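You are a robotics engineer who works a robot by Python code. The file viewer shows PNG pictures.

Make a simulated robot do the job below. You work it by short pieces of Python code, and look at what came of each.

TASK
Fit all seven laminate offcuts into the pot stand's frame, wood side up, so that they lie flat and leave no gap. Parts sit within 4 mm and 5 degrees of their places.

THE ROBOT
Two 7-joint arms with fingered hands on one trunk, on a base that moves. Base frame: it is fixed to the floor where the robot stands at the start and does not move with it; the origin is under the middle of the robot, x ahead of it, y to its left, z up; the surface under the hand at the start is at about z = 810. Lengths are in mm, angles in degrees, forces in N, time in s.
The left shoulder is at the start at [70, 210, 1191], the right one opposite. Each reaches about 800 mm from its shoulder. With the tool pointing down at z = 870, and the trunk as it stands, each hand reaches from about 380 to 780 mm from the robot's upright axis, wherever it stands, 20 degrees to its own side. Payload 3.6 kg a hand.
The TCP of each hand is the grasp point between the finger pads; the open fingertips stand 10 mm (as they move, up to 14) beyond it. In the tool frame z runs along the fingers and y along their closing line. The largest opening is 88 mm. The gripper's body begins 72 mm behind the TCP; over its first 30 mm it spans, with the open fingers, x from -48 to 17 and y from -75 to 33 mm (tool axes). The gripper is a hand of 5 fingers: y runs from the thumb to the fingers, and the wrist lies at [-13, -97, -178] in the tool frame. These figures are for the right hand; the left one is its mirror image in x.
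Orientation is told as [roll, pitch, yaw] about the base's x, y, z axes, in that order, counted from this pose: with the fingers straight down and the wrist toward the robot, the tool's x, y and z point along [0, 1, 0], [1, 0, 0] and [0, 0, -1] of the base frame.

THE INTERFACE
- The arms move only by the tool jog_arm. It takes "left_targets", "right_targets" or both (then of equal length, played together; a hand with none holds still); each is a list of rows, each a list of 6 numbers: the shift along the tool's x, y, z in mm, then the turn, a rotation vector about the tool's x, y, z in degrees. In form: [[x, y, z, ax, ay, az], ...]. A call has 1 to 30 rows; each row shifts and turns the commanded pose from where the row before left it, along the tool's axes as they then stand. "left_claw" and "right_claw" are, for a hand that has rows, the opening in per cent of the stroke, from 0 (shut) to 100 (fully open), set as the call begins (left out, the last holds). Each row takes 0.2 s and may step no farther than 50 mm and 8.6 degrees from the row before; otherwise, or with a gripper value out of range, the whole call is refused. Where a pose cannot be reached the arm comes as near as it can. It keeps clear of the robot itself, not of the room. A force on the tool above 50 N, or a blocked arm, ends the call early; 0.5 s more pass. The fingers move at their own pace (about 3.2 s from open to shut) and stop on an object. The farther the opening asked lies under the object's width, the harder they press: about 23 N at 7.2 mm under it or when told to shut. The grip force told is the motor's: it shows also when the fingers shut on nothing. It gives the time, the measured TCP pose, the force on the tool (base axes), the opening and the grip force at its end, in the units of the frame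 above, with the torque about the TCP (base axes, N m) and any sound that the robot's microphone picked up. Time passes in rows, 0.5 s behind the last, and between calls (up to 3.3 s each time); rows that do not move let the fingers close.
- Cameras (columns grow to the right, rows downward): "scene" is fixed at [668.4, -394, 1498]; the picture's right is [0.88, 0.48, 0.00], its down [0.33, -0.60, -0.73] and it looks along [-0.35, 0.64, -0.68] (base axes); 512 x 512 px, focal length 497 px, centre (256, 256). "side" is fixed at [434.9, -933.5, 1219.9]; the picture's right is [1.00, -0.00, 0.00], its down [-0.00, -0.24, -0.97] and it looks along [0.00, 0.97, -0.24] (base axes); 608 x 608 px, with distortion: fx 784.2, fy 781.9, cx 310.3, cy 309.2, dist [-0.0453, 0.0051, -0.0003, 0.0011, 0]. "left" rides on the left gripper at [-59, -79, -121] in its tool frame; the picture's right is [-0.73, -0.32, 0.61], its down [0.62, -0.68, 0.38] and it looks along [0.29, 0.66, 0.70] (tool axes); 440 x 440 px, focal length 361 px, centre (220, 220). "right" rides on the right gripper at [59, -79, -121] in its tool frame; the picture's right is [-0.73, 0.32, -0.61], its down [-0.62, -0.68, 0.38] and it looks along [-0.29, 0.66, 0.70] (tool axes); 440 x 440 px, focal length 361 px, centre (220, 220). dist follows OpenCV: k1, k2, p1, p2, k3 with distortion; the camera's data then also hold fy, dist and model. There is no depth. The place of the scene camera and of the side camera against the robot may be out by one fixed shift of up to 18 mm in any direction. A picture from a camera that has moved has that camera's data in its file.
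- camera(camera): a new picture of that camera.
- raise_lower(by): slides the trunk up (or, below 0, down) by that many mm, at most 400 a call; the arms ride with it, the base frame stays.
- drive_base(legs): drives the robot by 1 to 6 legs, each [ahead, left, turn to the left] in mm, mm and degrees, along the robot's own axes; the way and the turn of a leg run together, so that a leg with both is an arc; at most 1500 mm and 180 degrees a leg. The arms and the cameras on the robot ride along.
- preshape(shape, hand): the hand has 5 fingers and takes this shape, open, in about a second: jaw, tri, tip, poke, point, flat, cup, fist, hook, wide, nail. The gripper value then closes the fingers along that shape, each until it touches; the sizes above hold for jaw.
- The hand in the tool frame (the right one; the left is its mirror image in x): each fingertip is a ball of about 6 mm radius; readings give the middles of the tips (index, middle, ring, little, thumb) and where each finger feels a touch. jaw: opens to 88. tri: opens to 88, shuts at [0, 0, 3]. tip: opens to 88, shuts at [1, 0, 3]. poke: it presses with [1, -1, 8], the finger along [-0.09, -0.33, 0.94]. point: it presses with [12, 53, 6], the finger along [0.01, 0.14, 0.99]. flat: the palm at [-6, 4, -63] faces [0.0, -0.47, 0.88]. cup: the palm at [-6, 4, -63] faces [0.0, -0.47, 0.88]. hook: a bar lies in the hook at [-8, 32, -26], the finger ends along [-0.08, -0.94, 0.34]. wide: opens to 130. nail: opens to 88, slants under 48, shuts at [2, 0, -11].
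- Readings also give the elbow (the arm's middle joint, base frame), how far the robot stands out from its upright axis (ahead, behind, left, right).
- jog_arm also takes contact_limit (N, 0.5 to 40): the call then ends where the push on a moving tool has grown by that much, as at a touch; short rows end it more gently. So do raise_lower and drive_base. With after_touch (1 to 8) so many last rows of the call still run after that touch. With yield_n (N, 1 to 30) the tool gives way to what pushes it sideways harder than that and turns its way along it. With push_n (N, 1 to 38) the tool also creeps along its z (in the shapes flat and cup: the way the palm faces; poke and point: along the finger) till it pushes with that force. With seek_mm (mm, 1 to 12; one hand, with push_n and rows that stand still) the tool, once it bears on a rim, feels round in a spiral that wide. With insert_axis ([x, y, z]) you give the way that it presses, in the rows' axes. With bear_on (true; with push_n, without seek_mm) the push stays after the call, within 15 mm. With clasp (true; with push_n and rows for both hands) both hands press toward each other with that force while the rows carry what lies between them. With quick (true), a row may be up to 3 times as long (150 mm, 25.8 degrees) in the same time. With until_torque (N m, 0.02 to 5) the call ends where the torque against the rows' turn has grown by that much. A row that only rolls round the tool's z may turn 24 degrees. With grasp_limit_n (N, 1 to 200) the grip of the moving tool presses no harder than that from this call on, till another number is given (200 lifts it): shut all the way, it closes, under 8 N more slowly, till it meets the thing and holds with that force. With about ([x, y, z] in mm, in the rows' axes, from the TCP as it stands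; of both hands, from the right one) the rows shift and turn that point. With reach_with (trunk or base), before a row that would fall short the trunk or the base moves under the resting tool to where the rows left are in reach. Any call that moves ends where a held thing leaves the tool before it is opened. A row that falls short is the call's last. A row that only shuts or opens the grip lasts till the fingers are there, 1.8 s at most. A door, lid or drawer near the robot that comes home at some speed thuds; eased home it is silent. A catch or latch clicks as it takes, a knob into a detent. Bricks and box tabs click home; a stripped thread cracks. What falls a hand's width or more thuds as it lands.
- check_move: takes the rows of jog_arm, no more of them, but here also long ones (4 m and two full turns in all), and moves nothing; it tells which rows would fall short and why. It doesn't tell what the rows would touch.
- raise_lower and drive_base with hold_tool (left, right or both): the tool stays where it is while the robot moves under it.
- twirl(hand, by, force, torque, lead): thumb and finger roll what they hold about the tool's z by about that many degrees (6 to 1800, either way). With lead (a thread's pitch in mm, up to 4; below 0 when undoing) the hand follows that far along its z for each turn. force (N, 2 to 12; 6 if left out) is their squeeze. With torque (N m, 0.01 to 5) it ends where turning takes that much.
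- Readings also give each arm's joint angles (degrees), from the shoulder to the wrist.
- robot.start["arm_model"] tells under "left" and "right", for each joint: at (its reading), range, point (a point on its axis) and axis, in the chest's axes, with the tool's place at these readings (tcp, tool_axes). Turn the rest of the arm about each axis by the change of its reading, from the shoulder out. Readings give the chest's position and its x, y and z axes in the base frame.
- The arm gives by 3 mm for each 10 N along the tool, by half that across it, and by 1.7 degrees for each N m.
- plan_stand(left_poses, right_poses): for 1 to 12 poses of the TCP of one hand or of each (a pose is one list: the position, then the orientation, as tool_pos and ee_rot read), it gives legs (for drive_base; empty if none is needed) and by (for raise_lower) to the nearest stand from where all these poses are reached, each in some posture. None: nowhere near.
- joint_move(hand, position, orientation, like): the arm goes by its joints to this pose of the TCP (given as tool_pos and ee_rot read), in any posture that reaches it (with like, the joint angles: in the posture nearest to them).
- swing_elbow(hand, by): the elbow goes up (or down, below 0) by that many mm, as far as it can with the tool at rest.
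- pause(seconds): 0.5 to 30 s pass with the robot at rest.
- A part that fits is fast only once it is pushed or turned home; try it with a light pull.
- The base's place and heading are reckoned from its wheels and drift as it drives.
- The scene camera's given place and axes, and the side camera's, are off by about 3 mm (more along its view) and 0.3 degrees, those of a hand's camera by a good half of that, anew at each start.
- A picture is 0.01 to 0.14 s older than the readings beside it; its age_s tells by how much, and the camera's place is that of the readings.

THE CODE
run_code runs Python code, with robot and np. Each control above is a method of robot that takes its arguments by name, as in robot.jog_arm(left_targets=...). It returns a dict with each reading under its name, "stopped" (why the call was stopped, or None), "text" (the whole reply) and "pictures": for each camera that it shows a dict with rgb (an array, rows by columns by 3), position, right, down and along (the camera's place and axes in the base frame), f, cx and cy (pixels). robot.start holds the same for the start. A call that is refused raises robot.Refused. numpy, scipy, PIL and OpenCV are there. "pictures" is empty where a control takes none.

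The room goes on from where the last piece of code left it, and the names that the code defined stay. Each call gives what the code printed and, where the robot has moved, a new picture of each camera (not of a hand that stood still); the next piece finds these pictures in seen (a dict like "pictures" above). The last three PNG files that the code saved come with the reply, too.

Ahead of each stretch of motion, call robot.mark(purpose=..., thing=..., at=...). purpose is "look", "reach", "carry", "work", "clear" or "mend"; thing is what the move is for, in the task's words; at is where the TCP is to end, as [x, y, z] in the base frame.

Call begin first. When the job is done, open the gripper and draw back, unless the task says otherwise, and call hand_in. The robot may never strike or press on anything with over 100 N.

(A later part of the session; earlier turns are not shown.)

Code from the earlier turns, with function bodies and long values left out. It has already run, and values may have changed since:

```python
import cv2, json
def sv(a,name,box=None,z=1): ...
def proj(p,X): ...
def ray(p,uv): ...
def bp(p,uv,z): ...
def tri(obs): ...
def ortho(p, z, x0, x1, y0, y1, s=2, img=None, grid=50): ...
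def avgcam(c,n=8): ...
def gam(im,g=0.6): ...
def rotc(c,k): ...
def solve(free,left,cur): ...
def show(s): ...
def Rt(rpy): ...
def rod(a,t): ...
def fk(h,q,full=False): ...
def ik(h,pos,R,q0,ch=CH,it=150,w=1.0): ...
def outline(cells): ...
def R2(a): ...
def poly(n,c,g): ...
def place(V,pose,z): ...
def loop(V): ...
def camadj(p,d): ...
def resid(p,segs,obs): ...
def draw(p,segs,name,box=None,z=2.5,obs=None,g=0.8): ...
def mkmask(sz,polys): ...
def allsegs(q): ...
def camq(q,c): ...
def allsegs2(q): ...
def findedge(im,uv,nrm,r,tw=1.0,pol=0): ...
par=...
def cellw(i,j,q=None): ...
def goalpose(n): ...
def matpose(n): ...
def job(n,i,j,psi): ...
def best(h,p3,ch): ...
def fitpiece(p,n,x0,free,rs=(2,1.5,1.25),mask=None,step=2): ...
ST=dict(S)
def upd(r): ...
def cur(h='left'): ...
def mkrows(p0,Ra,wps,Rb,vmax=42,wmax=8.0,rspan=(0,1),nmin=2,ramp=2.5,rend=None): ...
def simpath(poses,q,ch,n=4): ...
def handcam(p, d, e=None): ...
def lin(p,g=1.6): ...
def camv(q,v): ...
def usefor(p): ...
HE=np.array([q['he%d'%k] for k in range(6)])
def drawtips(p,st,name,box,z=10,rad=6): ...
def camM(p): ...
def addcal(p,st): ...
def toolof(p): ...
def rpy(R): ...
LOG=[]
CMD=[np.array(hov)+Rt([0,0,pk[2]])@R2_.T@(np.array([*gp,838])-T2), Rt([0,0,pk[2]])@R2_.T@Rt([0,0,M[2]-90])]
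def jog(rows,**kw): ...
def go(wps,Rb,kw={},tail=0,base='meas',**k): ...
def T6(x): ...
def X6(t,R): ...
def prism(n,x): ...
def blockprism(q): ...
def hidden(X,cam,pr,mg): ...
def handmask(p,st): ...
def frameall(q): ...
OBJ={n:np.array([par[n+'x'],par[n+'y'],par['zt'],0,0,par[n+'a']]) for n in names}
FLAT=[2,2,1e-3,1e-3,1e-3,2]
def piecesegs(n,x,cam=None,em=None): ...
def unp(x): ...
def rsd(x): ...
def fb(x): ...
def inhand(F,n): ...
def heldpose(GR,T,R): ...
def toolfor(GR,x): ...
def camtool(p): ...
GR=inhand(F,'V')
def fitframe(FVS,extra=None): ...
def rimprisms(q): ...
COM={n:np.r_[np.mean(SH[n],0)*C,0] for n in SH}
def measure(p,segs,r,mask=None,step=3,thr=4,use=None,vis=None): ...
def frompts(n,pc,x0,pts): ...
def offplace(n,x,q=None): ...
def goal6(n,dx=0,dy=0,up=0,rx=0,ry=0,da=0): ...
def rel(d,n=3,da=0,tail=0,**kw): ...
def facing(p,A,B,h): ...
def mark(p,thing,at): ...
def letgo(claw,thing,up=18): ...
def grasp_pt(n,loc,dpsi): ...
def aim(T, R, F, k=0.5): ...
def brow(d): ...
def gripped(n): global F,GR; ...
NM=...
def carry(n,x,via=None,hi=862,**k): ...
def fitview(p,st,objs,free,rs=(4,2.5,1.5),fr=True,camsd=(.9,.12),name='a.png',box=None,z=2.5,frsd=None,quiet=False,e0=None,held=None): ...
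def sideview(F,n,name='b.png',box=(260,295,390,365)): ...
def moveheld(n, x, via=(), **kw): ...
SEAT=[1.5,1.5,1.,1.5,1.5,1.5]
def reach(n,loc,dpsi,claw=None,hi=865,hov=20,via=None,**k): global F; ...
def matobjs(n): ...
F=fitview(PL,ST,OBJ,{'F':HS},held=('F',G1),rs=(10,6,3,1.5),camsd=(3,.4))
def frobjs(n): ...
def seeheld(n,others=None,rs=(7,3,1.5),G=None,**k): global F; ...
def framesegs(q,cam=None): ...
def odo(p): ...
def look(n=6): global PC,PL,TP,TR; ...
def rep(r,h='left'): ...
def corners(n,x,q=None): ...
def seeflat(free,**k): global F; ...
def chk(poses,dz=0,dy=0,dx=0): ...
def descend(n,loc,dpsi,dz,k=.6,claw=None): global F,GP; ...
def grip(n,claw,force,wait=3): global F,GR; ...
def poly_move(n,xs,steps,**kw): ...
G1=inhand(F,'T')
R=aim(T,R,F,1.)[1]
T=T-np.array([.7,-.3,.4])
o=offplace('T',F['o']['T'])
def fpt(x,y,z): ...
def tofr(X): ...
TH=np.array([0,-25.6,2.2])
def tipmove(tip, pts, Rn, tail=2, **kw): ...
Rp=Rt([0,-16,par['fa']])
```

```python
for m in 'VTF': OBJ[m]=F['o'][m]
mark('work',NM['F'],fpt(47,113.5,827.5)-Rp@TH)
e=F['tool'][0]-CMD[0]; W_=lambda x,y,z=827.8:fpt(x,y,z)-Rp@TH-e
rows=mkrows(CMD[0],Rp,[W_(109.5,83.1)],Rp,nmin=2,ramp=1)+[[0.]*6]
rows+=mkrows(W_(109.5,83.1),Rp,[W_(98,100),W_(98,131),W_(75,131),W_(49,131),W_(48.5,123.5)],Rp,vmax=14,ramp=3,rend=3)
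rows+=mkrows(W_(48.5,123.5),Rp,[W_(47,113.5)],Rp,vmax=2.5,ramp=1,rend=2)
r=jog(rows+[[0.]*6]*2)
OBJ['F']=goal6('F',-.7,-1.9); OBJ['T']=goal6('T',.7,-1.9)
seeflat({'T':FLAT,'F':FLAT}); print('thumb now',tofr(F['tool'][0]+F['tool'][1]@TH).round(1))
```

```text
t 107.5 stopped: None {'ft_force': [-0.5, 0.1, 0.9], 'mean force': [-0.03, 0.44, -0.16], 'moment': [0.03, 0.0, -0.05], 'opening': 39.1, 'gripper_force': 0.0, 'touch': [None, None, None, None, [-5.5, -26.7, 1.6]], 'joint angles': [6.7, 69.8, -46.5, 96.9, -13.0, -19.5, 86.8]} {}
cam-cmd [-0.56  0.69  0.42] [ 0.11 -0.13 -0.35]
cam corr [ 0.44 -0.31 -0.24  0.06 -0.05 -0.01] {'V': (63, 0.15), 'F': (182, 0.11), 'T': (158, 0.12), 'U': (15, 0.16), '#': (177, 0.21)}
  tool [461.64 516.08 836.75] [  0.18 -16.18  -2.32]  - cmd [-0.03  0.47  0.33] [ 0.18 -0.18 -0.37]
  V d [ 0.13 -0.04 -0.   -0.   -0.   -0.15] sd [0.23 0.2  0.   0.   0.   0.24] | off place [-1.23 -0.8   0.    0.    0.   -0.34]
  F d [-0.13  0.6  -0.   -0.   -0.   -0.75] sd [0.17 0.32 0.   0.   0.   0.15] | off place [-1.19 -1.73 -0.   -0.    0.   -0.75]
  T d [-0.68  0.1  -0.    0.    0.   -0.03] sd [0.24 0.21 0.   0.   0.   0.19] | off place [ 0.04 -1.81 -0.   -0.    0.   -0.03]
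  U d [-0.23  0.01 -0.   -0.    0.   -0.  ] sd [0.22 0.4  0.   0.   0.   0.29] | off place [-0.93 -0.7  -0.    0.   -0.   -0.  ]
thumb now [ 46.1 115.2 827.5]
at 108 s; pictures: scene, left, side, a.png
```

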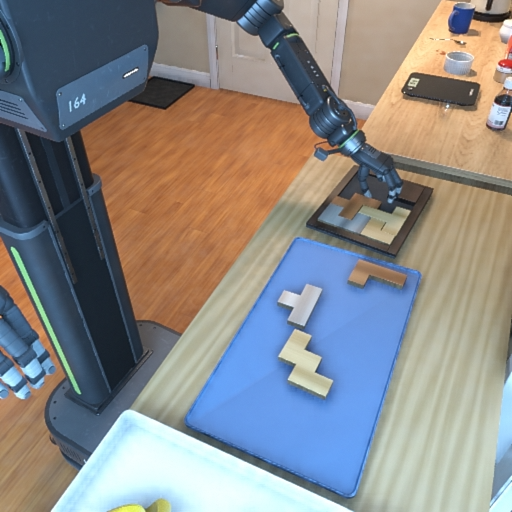

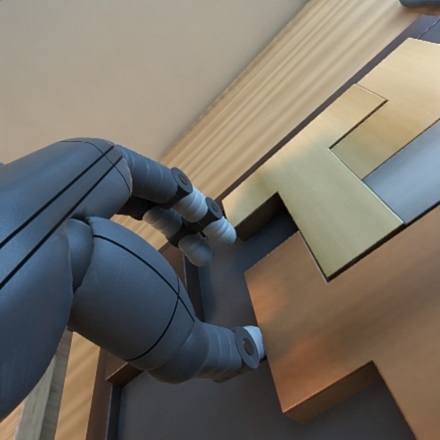

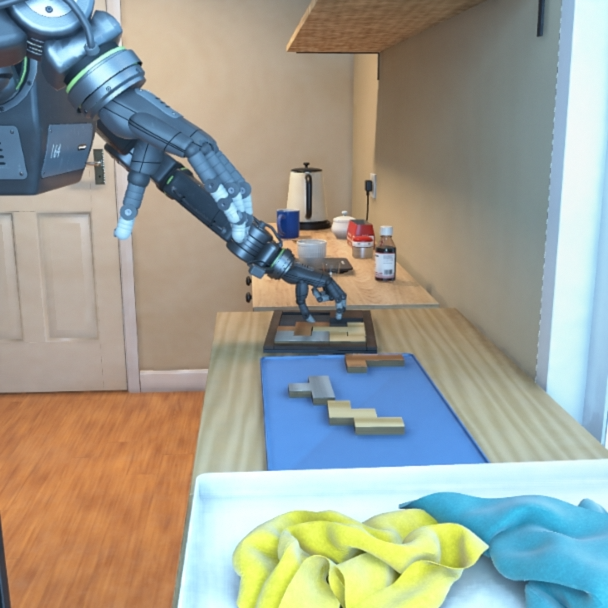

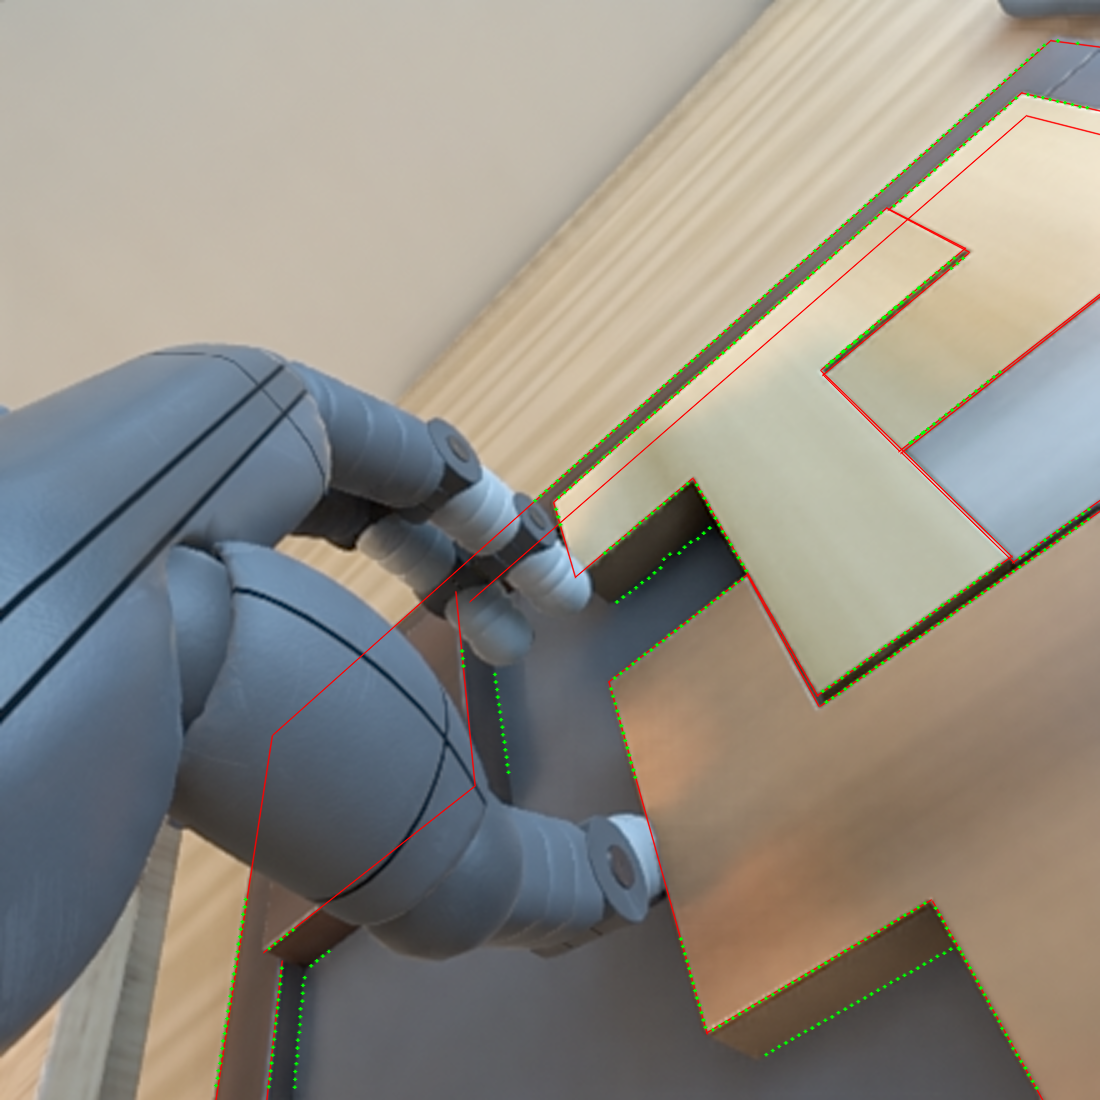

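```python
for m in 'VTFU': OBJ[m]=F['o'][m]
def reach(n,loc,dpsi,claw=None,hi=865,hov=20,via=None,pre=((0,0,4),(0,0,10)),**k):
    global F
    gp,Rg=grasp_pt(n,loc,dpsi); mark('reach',NM[n],gp); T=gp+[0,0,hov]
    rows=[brow(d) for d in pre]; p=CMD[0]+np.sum(np.reshape(pre,(-1,3)),0); u=(T-p)*[1,1,0]; u/=np.linalg.norm(u)
    rows+=mkrows(p,CMD[1],[np.r_[(p+u*20)[:2],hi]]+([np.r_[via,hi]] if via else [])+[np.r_[(T-u*20)[:2],hi],T],Rg,**{**dict(rspan=(.02,.96),vmax=42,wmax=8.35,ramp=2,rend=3),**k})
    txt=robot.check_move(left_targets=rows+[[0,0,hov+3,0,0,0]])['text'].split('\n')[0]; print(len(rows),txt); assert txt.startswith('every')
    r=jog(rows,**({} if claw is None else dict(left_claw=claw)))
    F=fitview(PL,ST,matobjs(n),{n:[3,3,1e-3,1e-3,1e-3,2]},fr=False,rs=(8,3,1.5),camsd=(1.5,.2)); OBJ[n]=F['o'][n]
    return r
r=reach('t',(16,32),0,claw=85,hi=870,hov=22,pre=((0,2,4),(0,1,10)))
```

```text
13 every row is in reach
t 111.7 stopped: None {'ft_force': [-0.2, -0.3, -0.4], 'moment': [-0.02, 0.01, -0.06], 'opening': 76.3, 'gripper_force': 0.0, 'joint angles': [54.0, 26.5, -98.2, 106.2, 13.5, -80.3, 97.8]} {}
cam-cmd [-2.19 -0.85 -1.07] [-0.04 -0.26 -0.31]
cam corr [ 0.68  0.53  0.18  0.11  0.06 -0.14] {'t': (172, 0.12), 'W': (182, 0.14)}
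  tool [430.81 157.84 845.93] [ 0.07 -0.2   3.79]  - cmd [-1.48 -0.28 -0.86] [ 0.07 -0.2  -0.45]
  t d [-0.2   0.71  0.    0.   -0.    0.12] sd [0.18 0.21 0.   0.   0.   0.17] [418.5  125.73 824.79   0.    -0.     4.36]
at 112 s; pictures: scene, left, side, a.png
```

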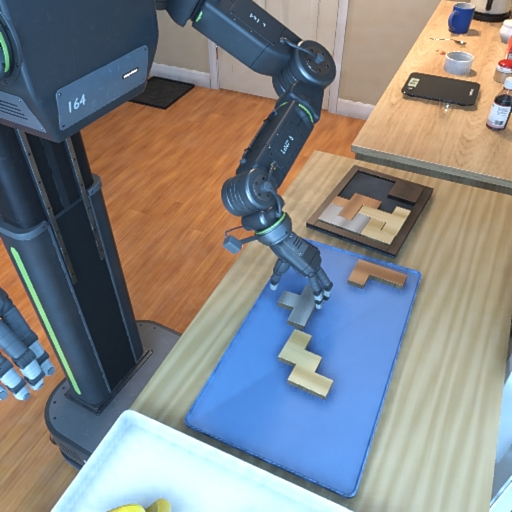

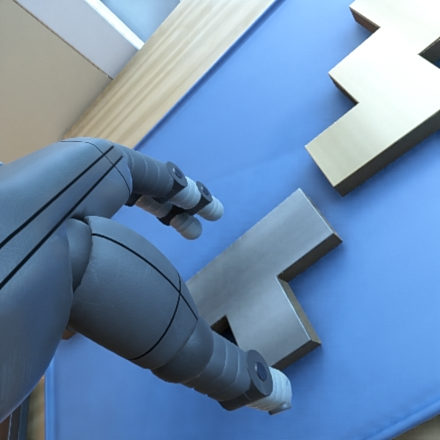

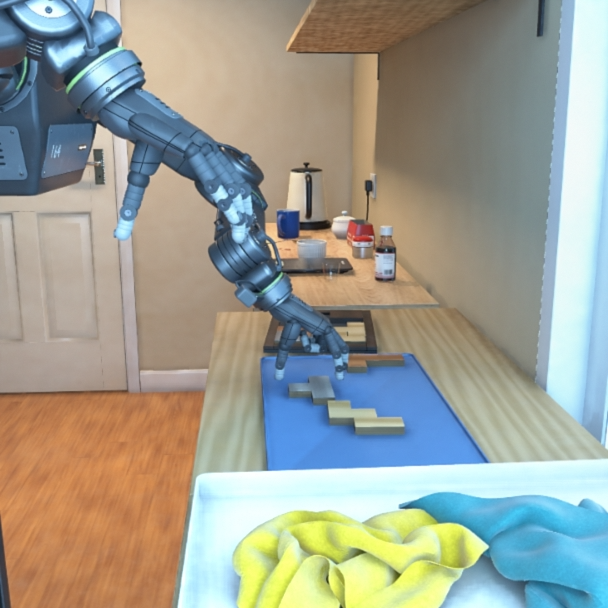

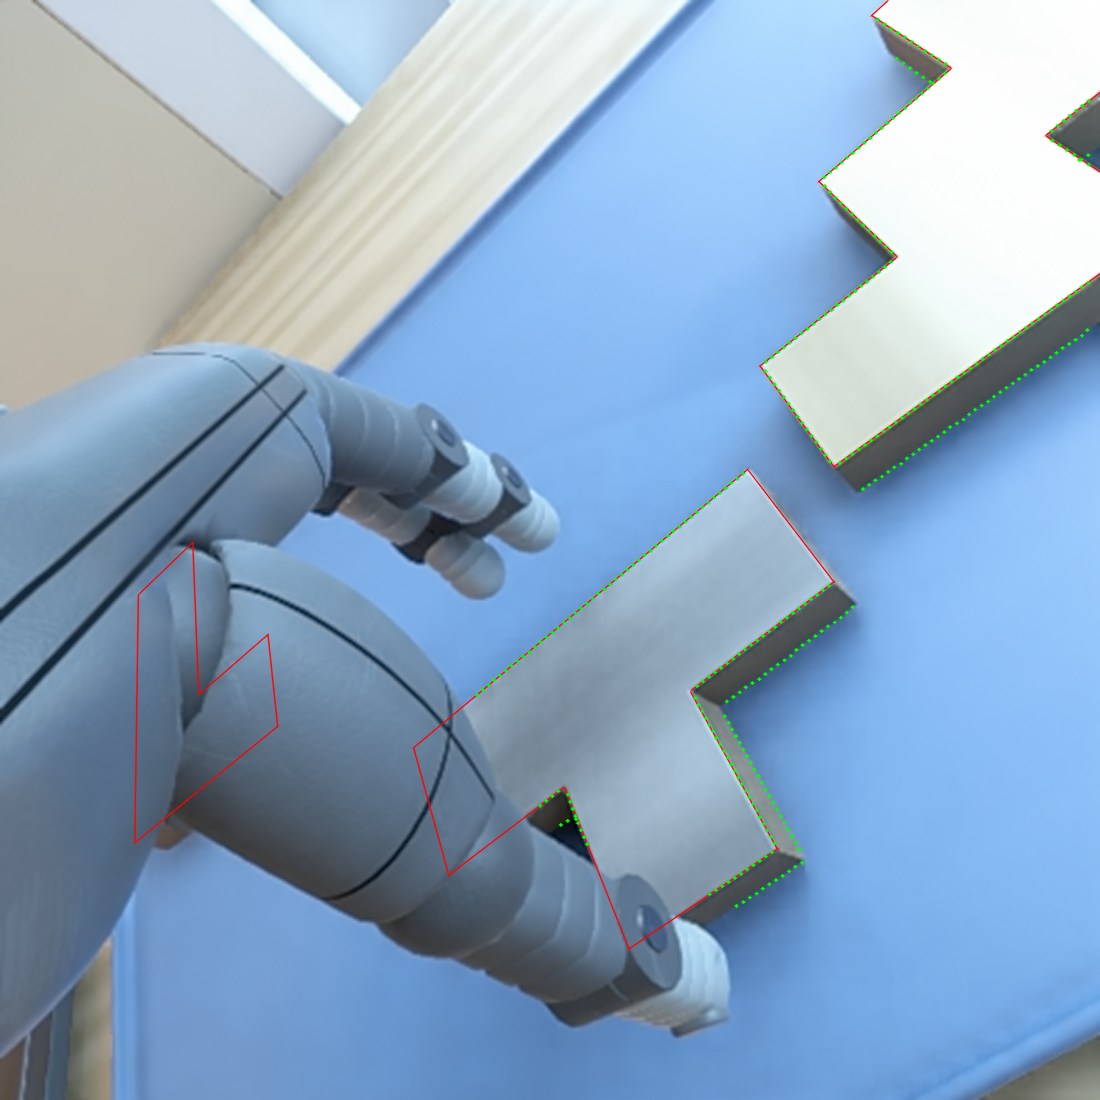

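```python
def grain(p,n,x):
    c=(T6(x)[0]+T6(x)[1]@COM[n]); o=ortho(handcam(p,HE),x[2],c[0]-55,c[0]+55,c[1]-55,c[1]+55,4,grid=0).astype(float)
    return np.vstack([o,np.clip(128+10*(cv2.GaussianBlur(o,(0,0),1)-cv2.GaussianBlur(o,(0,0),8)),0,255)])
pick=lambda t:[p for p,s in LOG if abs(s['t']-t)<.01][0]
sv(np.hstack([grain(PL,'t',OBJ['t']),grain(pick(39.8),'U',np.array([535.5,-72.4,824.8,0,0,4.2])),grain(pick(59.8),'F',np.array([521,130,824.8,0,0,4.5]))]),'a.png')
```

```text
at 112 s; pictures: a.png
```

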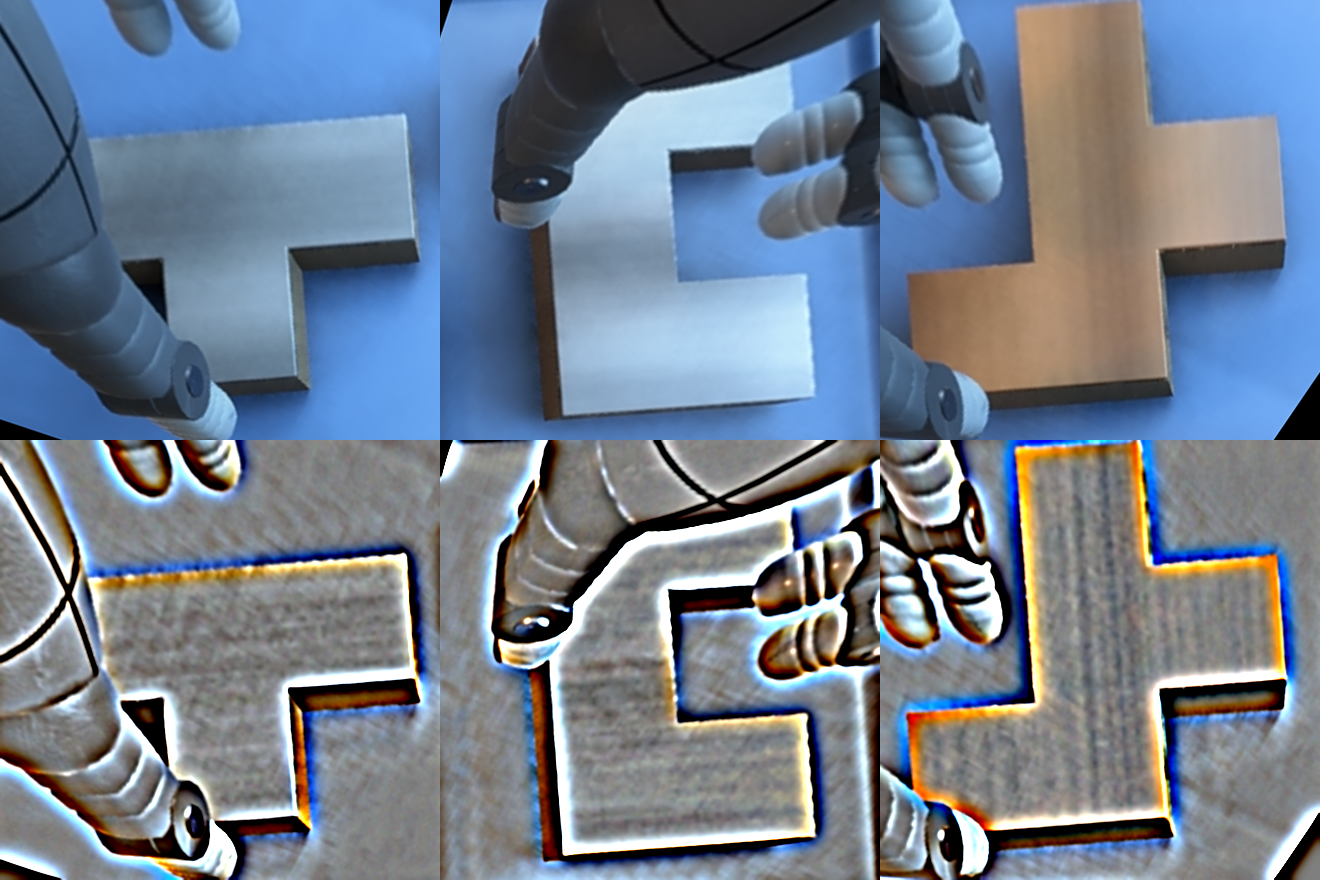

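```python
descend('t',(16.5,32),0,.1,claw=82)
grip('t',60,9,wait=2)
print(chk([(432,158,862,4),(460,330,862,45),(488,512,860,88),(488,512,836,88)]))
```

```text
4 rows; aim [433.41 159.06 825.4 ] [-0.04  0.12  4.62]
t 113.0 stopped: None {'ft_force': [-0.3, 0.3, -0.5], 'moment': [-0.02, 0.0, -0.02], 'opening': 70.6, 'gripper_force': 0.1, 'joint angles': [52.1, 25.5, -98.5, 102.5, 11.8, -78.1, 98.3]} {}
cam-cmd [-1.28 -0.75 -0.05] [ 0.1  -0.18 -0.13]
cam corr [-0.14  0.25  0.04  0.06  0.03 -0.24] {'t': (158, 0.13), 'W': (191, 0.11)}
  tool [432.2  158.36 825.41] [ 0.12 -0.03  4.25]  - cmd [-1.22 -0.7   0.01] [ 0.16 -0.15 -0.37]
  t d [-0.01 -0.01  0.    0.   -0.   -0.11] sd [0.15 0.16 0.   0.   0.   0.16] [418.49 125.72 824.79   0.    -0.     4.25]
miss [ 0.33  0.53 -0.52]
t 114.6 stopped: None {'ft_force': [-0.5, 0.2, 1.1], 'mean force': [-0.19, -0.05, 0.3], 'moment': [-0.03, 0.02, 0.0], 'opening': 58.5, 'gripper_force': 8.6, 'touch': [[-6.5, 32.0, 3.5], [6.9, 32.4, 2.5], None, None, [-0.2, -30.0, 3.3]], 'joint angles': [52.1, 25.5, -98.5, 102.3, 11.9, -78.0, 98.3]} {}
cam-cmd [-1.21 -0.83 -0.16] [ 0.12 -0.16 -0.12]
cam corr [-0.3   0.2   0.01  0.06  0.03 -0.23] {'t': (145, 0.09), 'W': (188, 0.1)}
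  tool [432.36 158.68 824.86] [ 0.14 -0.    4.27]  - cmd [-1.32 -0.8  -0.12] [ 0.18 -0.13 -0.36]
  t d [ 1.09  0.16  0.    0.   -0.   -0.37] sd [0.17 0.18 0.   0.   0.   0.19] [419.59 125.89 824.79   0.    -0.     3.99]
in hand [-31.75 -15.17  -0.01 179.86  -0.    90.28]
cam corr [-0.39 -0.02  0.06  0.08  0.03 -0.15] {'t': (143, 0.1), 'W': (189, 0.12)}
  tool [432.18 158.62 824.95] [ 0.17 -0.01  4.35]  - cmd [-1.5  -0.87 -0.04] [ 0.21 -0.13 -0.27]
  t d [ 0.   -0.01 -0.08 -0.06  0.13 -0.01] sd [0.09 0.19 0.29 0.3  0.46 0.23] [419.45 125.8  824.85   0.15  -0.07   4.08]
every row is in reach
at 115 s; pictures: scene, left, side, a.png
```

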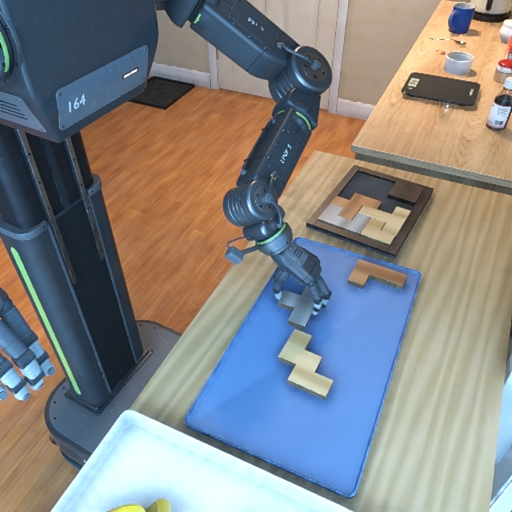

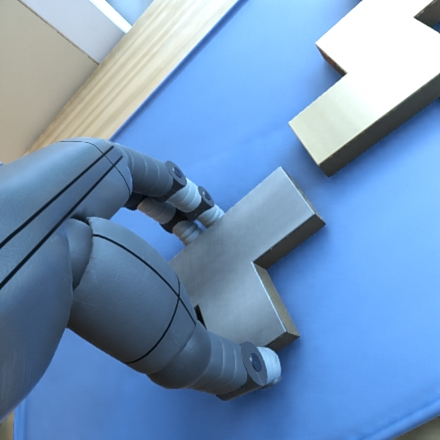

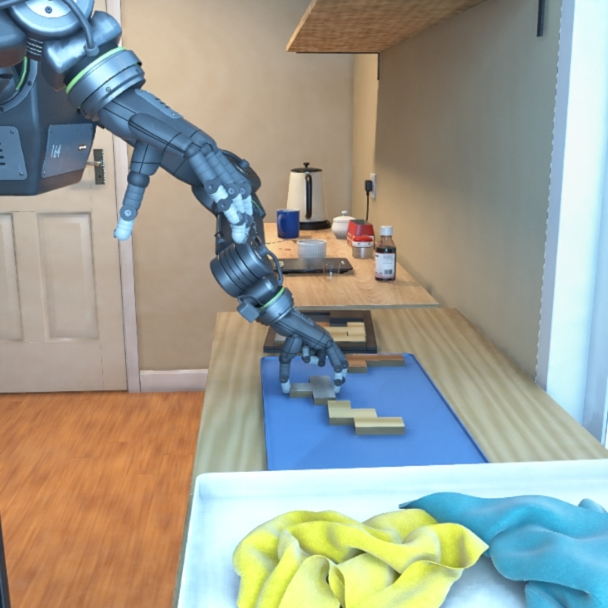

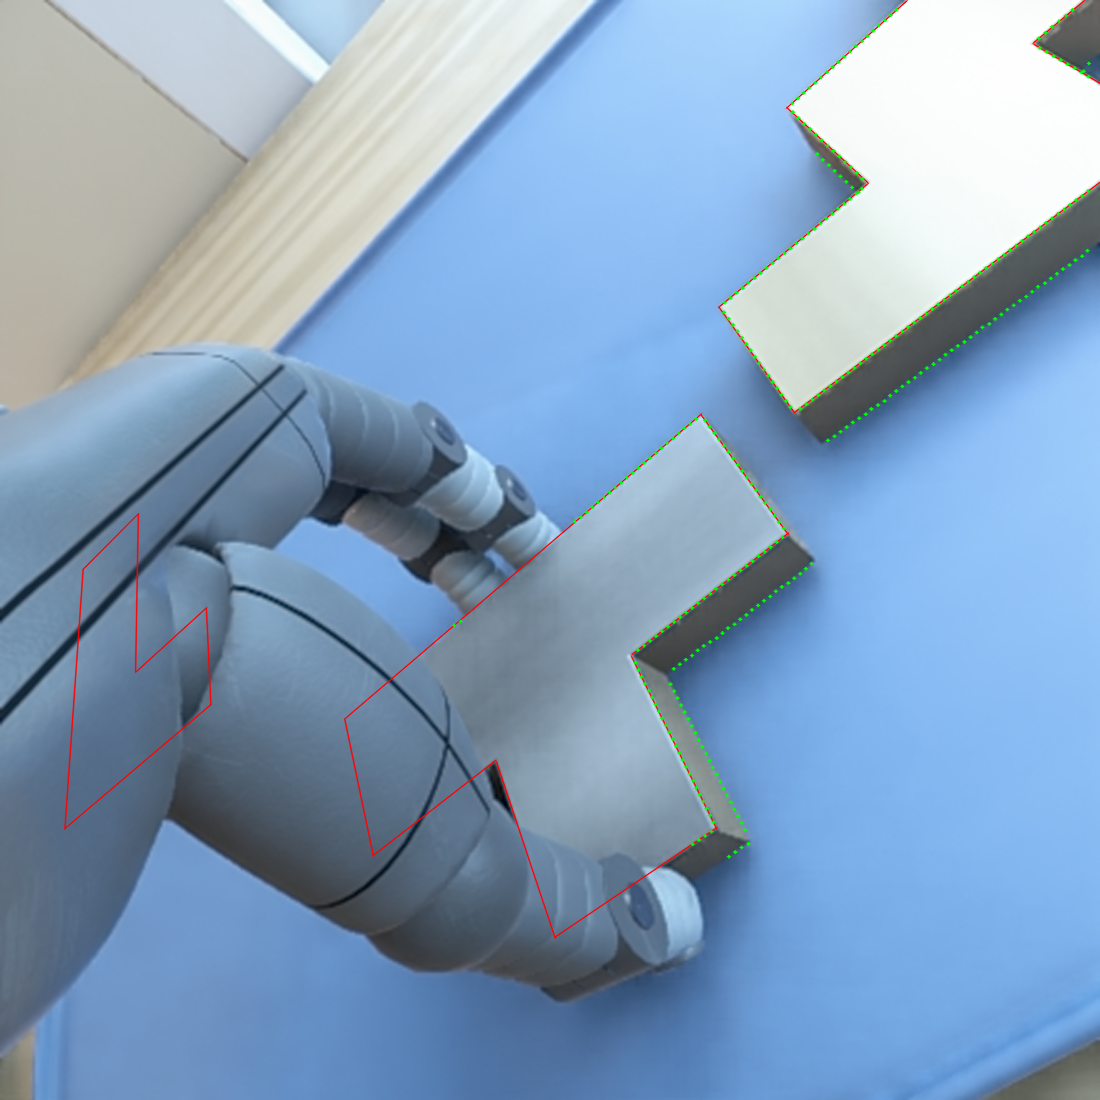

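```python
r=carry('t',goal6('t',-.4,-.9,18),hi=860,vmax=32,ramp=2.5,rend=4)
seeheld('t',G=GR,rs=(9,5,3,1.5)); sideview(F,'t','c.png',(260,285,390,365))
```

```text
17 every row is in reach
t 119.1 stopped: None {'ft_force': [1.0, 0.0, -0.4], 'moment': [0.01, 0.0, 0.0], 'opening': 59.0, 'gripper_force': 9.1, 'touch': [[-7.0, 31.8, 3.5], [6.7, 32.1, 3.3], None, None, [0.4, -30.4, 2.6]], 'joint angles': [79.6, 45.7, -122.9, 82.8, 57.5, -76.5, 142.6]} {}
cam-cmd [-0.3   1.27 -0.32] [-0.14 -0.17 -0.11]
cam corr [ 2.41 -0.45  1.58 -0.03 -0.01 -0.22] {'t': (145, 0.14), 'F': (20, 0.29), 'T': (112, 0.13), '#': (204, 0.11)}
  tool [489.61 511.22 848.38] [ 0.   -0.15 88.  ]  - cmd [2.44 0.97 1.21] [-0.14 -0.14 -0.33]
  t d [-0.01 -0.1   0.22 -0.07 -0.12 -0.  ] sd [0.09 0.19 0.29 0.3  0.45 0.24] | off place [ 2.02 -0.04 19.04  0.72  0.58 -0.57]
  V d [ 0. -0. -0.  0.  0. -0.] sd [0.4 0.4 0.  0.  0.  0.3] | off place [-1.23 -0.8   0.    0.    0.   -0.34]
  F d [ 0.68 -0.07 -0.   -0.   -0.   -0.1 ] sd [0.18 0.31 0.   0.   0.   0.27] | off place [-0.55 -1.82 -0.   -0.    0.   -0.85]
  T d [ 0.56  0.04 -0.   -0.   -0.   -0.08] sd [0.2  0.27 0.   0.   0.   0.17] | off place [ 0.64 -1.73 -0.   -0.    0.   -0.11]
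  U d [-0.  0. -0.  0. -0. -0.] sd [0.4 0.4 0.  0.  0.  0.3] | off place [-0.93 -0.7  -0.    0.   -0.   -0.  ]
at 119 s; pictures: scene, left, side, a.png, c.png
```

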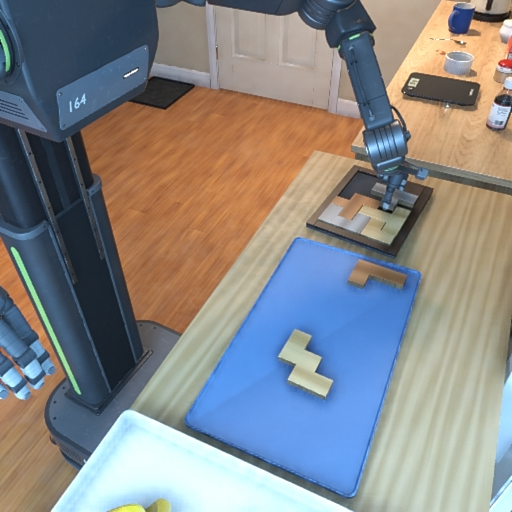

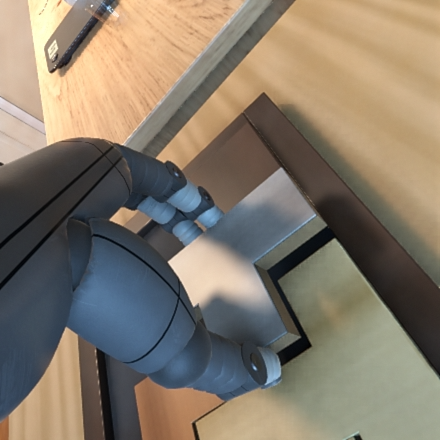

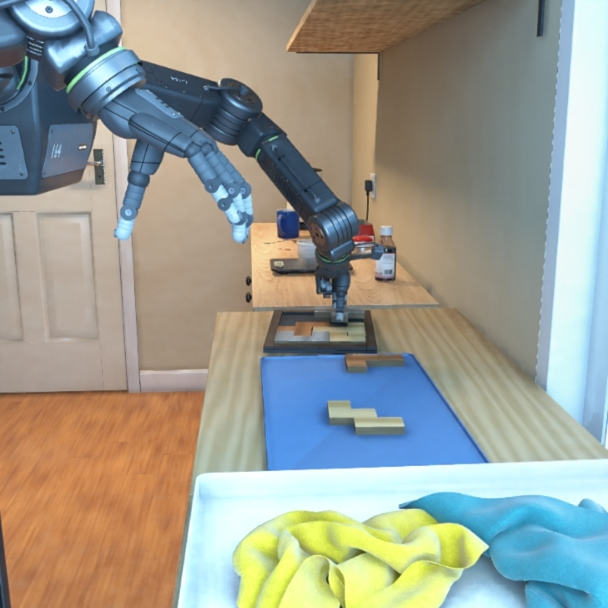

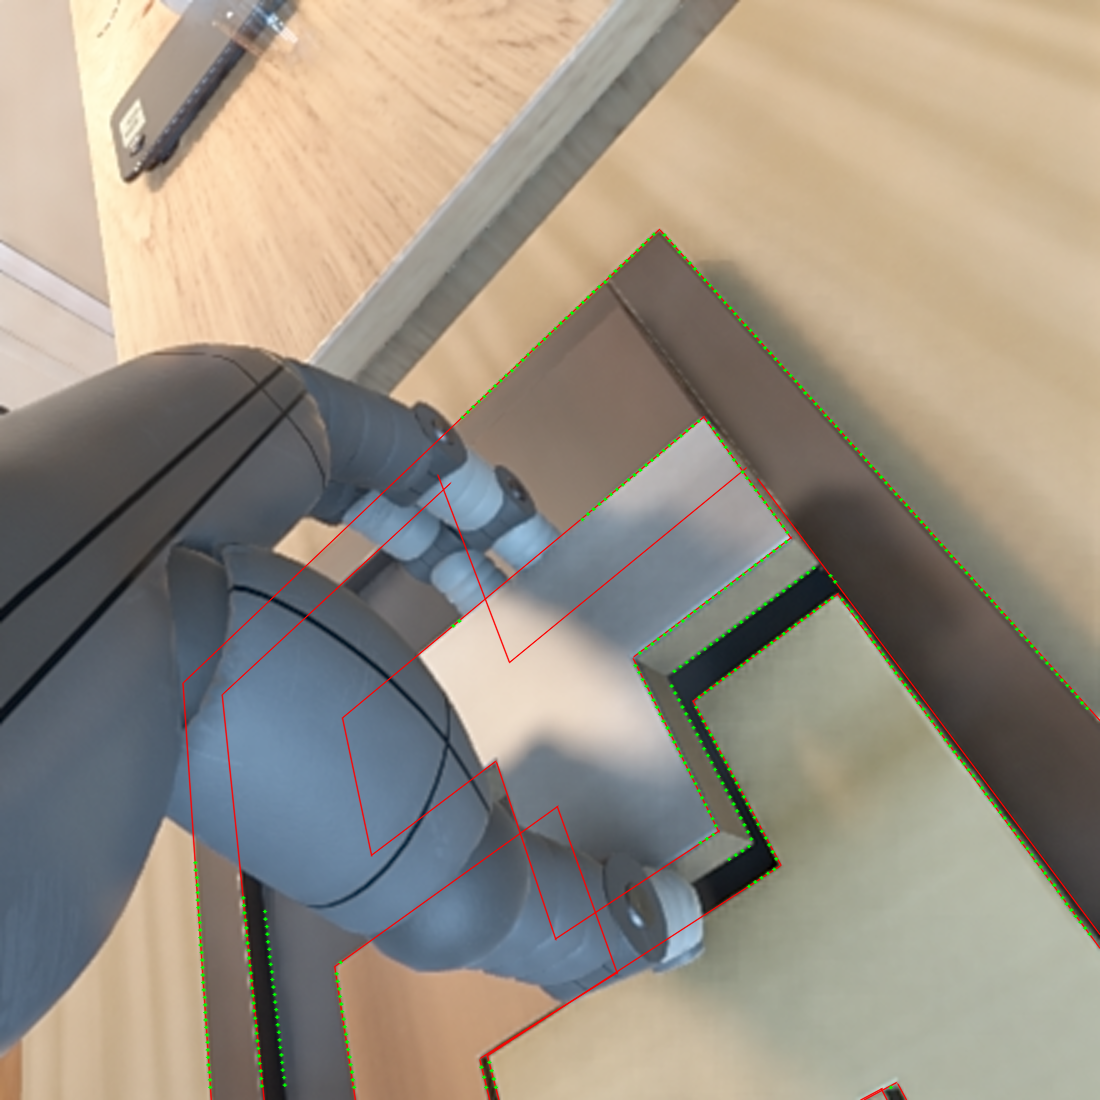

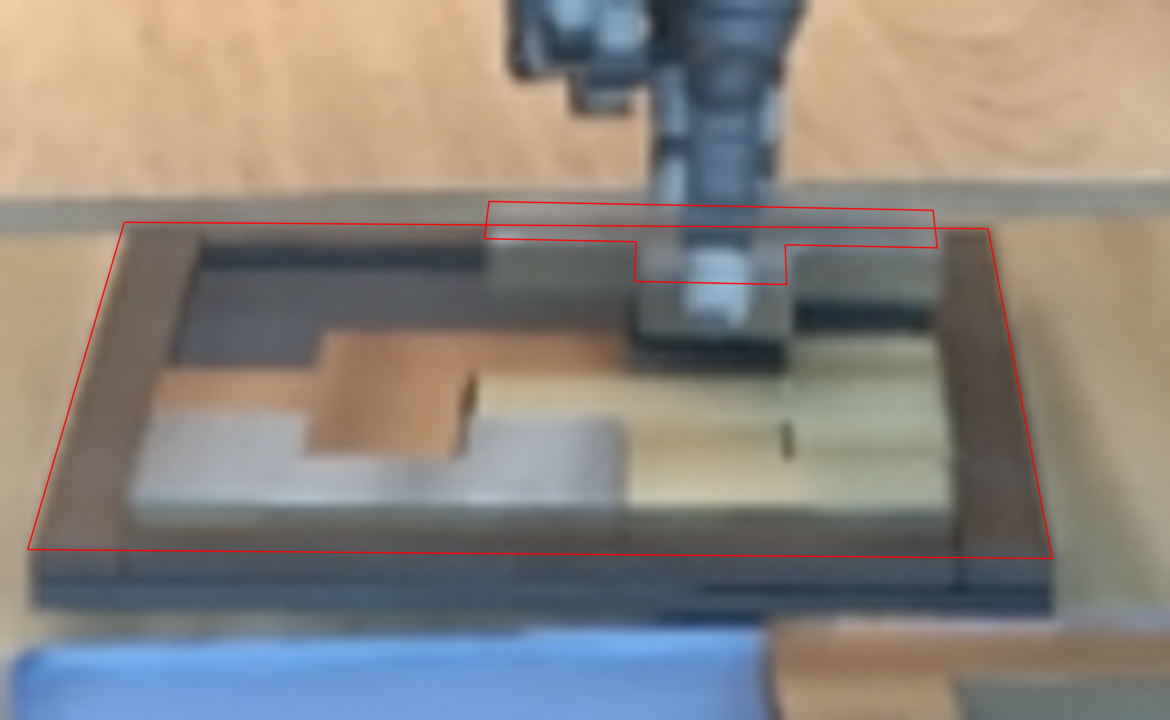

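```python
for m in 'TF': OBJ[m]=F['o'][m]
r=moveheld('t',goal6('t',-.2,-1.0,13.6,0,.6,-.1),vmax=3,rend=2,ramp=1)
seeheld('t'); corners('t',F['o']['t'])
```

```text
3 rows; aim [484.99 509.36 841.84] [ 0.14  0.72 88.81]
t 120.0 stopped: None {'ft_force': [0.8, -0.5, -0.3], 'moment': [-0.01, -0.02, 0.0], 'opening': 59.0, 'gripper_force': 9.4, 'touch': [[-6.3, 32.5, 2.4], [7.4, 31.1, 2.7], None, None, [0.8, -30.8, 2.7]], 'joint angles': [78.7, 45.5, -122.5, 82.3, 57.9, -75.9, 142.7]} {}
cam-cmd [-0.07  0.5  -0.26] [ 0.2  -0.37 -0.21]
cam corr [ 2.07  0.12  1.05 -0.11 -0.02 -0.09] {'V': (1, 0.14), 't': (145, 0.14), 'F': (24, 0.15), 'T': (119, 0.12), '#': (225, 0.1)}
  tool [487.15 509.84 842.45] [ 0.31  0.45 88.51]  - cmd [2.17 0.48 0.61] [ 0.17 -0.27 -0.3 ]
  t d [ 0.03 -0.14  0.19 -0.03  0.04 -0.13] sd [0.09 0.19 0.29 0.3  0.45 0.24] | off place [-0.47 -1.52 13.02  0.1   0.9  -0.03]
  V d [ 0.25 -0.01 -0.    0.    0.   -0.03] sd [0.21 0.4  0.   0.   0.   0.3 ] | off place [-0.98 -0.79 -0.    0.    0.   -0.37]
  F d [ 0.23 -0.01 -0.    0.   -0.   -0.1 ] sd [0.16 0.4  0.   0.   0.   0.26] | off place [-0.37 -1.88 -0.   -0.    0.   -0.95]
  T d [ 0.11 -0.   -0.   -0.    0.   -0.02] sd [0.17 0.3  0.   0.   0.   0.14] | off place [ 0.76 -1.72 -0.   -0.   -0.   -0.13]
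  U d [ 0. -0.  0.  0.  0.  0.] sd [0.4 0.4 0.  0.  0.  0.3] | off place [-0.93 -0.7  -0.    0.   -0.   -0.  ]
   corner [3.5 2.5] bottom off [-0.68 -1.51 12.72]
   corner [3.5 3.5] bottom off [-0.67 -1.51 12.76]
   corner [4.5 3.5] bottom off [-0.67 -1.53 12.26]
   corner [4.5 4.5] bottom off [-0.65 -1.53 12.3 ]
   corner [1.5 4.5] bottom off [-0.64 -1.48 13.8 ]
   corner [1.5 3.5] bottom off [-0.66 -1.48 13.76]
   corner [2.5 3.5] bottom off [-0.66 -1.5  13.26]
   corner [2.5 2.5] bottom off [-0.68 -1.5  13.22]
at 120 s; pictures: scene, left, side, a.png
```

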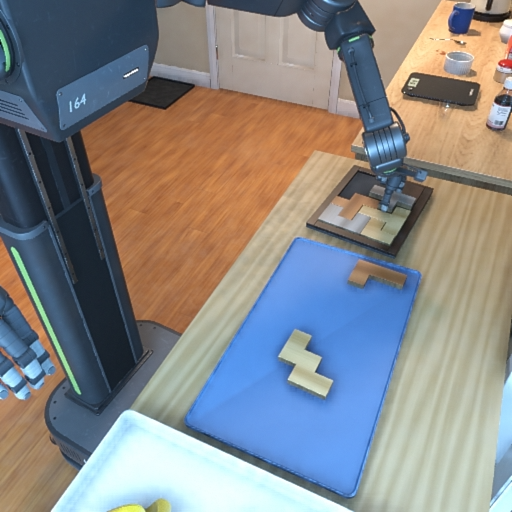

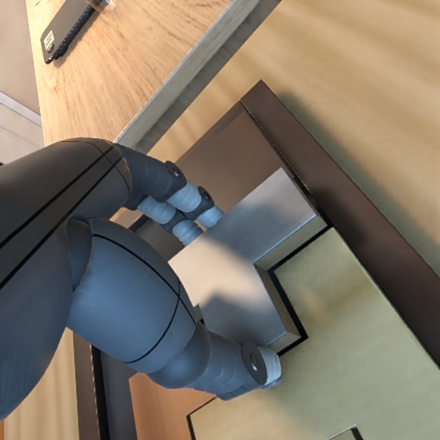

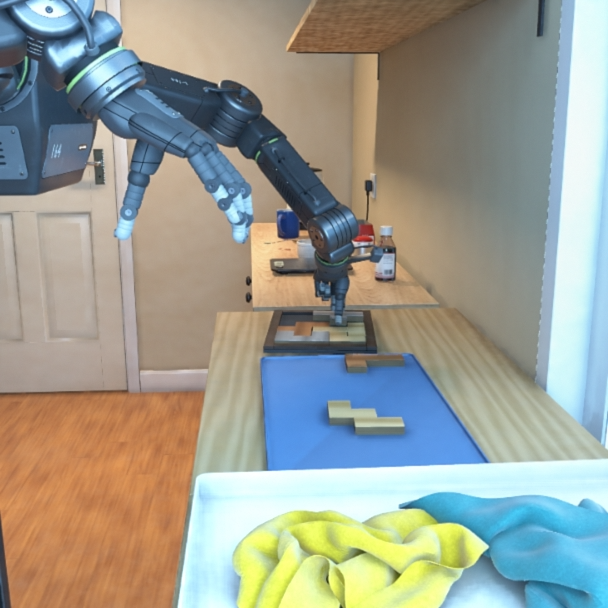

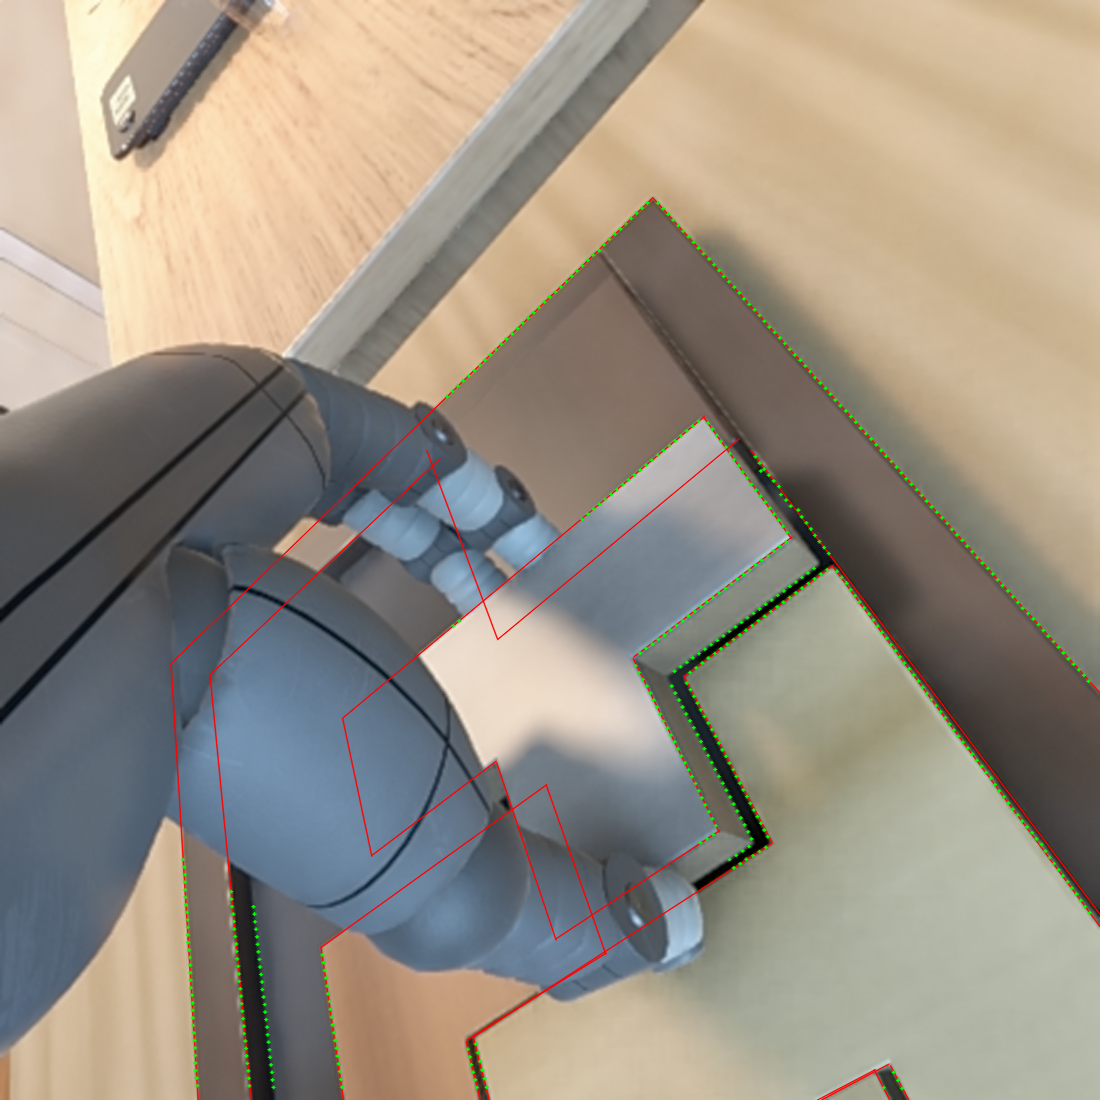

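```python
r=poly_move('t',[goal6('t',.2,-1.0,12.5,0,1.2,0),goal6('t',.3,-1.0,9.0,-.3,1.8,0)],[1,3])
seeheld('t'); corners('t',F['o']['t'])
```

```text
t 121.3 stopped: None {'ft_force': [0.2, -0.5, 0.6], 'mean force': [0.69, -0.72, 1.2], 'moment': [0.05, 0.0, -0.01], 'opening': 57.2, 'gripper_force': 9.0, 'touch': [[-6.5, 32.1, 3.0], [7.3, 33.5, 5.1], None, None, [-0.1, -31.8, 2.0]], 'joint angles': [78.2, 45.2, -122.3, 81.5, 58.4, -75.6, 142.1]} {}
cam-cmd [-0.47  0.45 -0.03] [-0.21 -0.41 -0.29]
cam corr [ 1.   -0.87  1.24 -0.1   0.05 -0.07] {'V': (3, 0.05), 't': (114, 0.12), 'F': (26, 0.17), 'T': (94, 0.14), '#': (234, 0.08)}
  tool [486.3  509.31 839.02] [ 0.87  0.83 88.49]  - cmd [ 0.52 -0.55  1.13] [-0.16 -0.31 -0.36]
  t d [ 0.01 -0.22  0.21  0.03  0.05 -0.12] sd [0.1  0.22 0.3  0.33 0.48 0.24] | off place [-0.97 -2.18  9.45 -0.52  0.86  0.95]
  V d [ 0.33 -0.01 -0.    0.    0.   -0.04] sd [0.18 0.4  0.   0.   0.   0.3 ] | off place [-0.91 -0.79 -0.    0.    0.   -0.38]
  F d [ 0.21 -0.01 -0.    0.   -0.   -0.12] sd [0.16 0.4  0.   0.   0.   0.26] | off place [-0.4  -1.89 -0.   -0.    0.   -0.97]
  T d [ 0.12 -0.   -0.   -0.    0.   -0.01] sd [0.17 0.4  0.   0.   0.   0.14] | off place [ 0.76 -1.73 -0.   -0.   -0.   -0.12]
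  U d [-0. -0. -0.  0. -0.  0.] sd [0.4 0.4 0.  0.  0.  0.3] | off place [-0.93 -0.7  -0.    0.   -0.   -0.  ]
   corner [3.5 2.5] bottom off [-0.49 -2.03  9.6 ]
   corner [3.5 3.5] bottom off [-1.02 -2.03  9.29]
   corner [4.5 3.5] bottom off [-1.03 -1.51  8.82]
   corner [4.5 4.5] bottom off [-1.55 -1.51  8.52]
   corner [1.5 4.5] bottom off [-1.52 -3.08  9.94]
   corner [1.5 3.5] bottom off [-1.   -3.08 10.23]
   corner [2.5 3.5] bottom off [-1.01 -2.55  9.76]
   corner [2.5 2.5] bottom off [-0.48 -2.55 10.06]
at 121 s; pictures: scene, left, side, a.png
```

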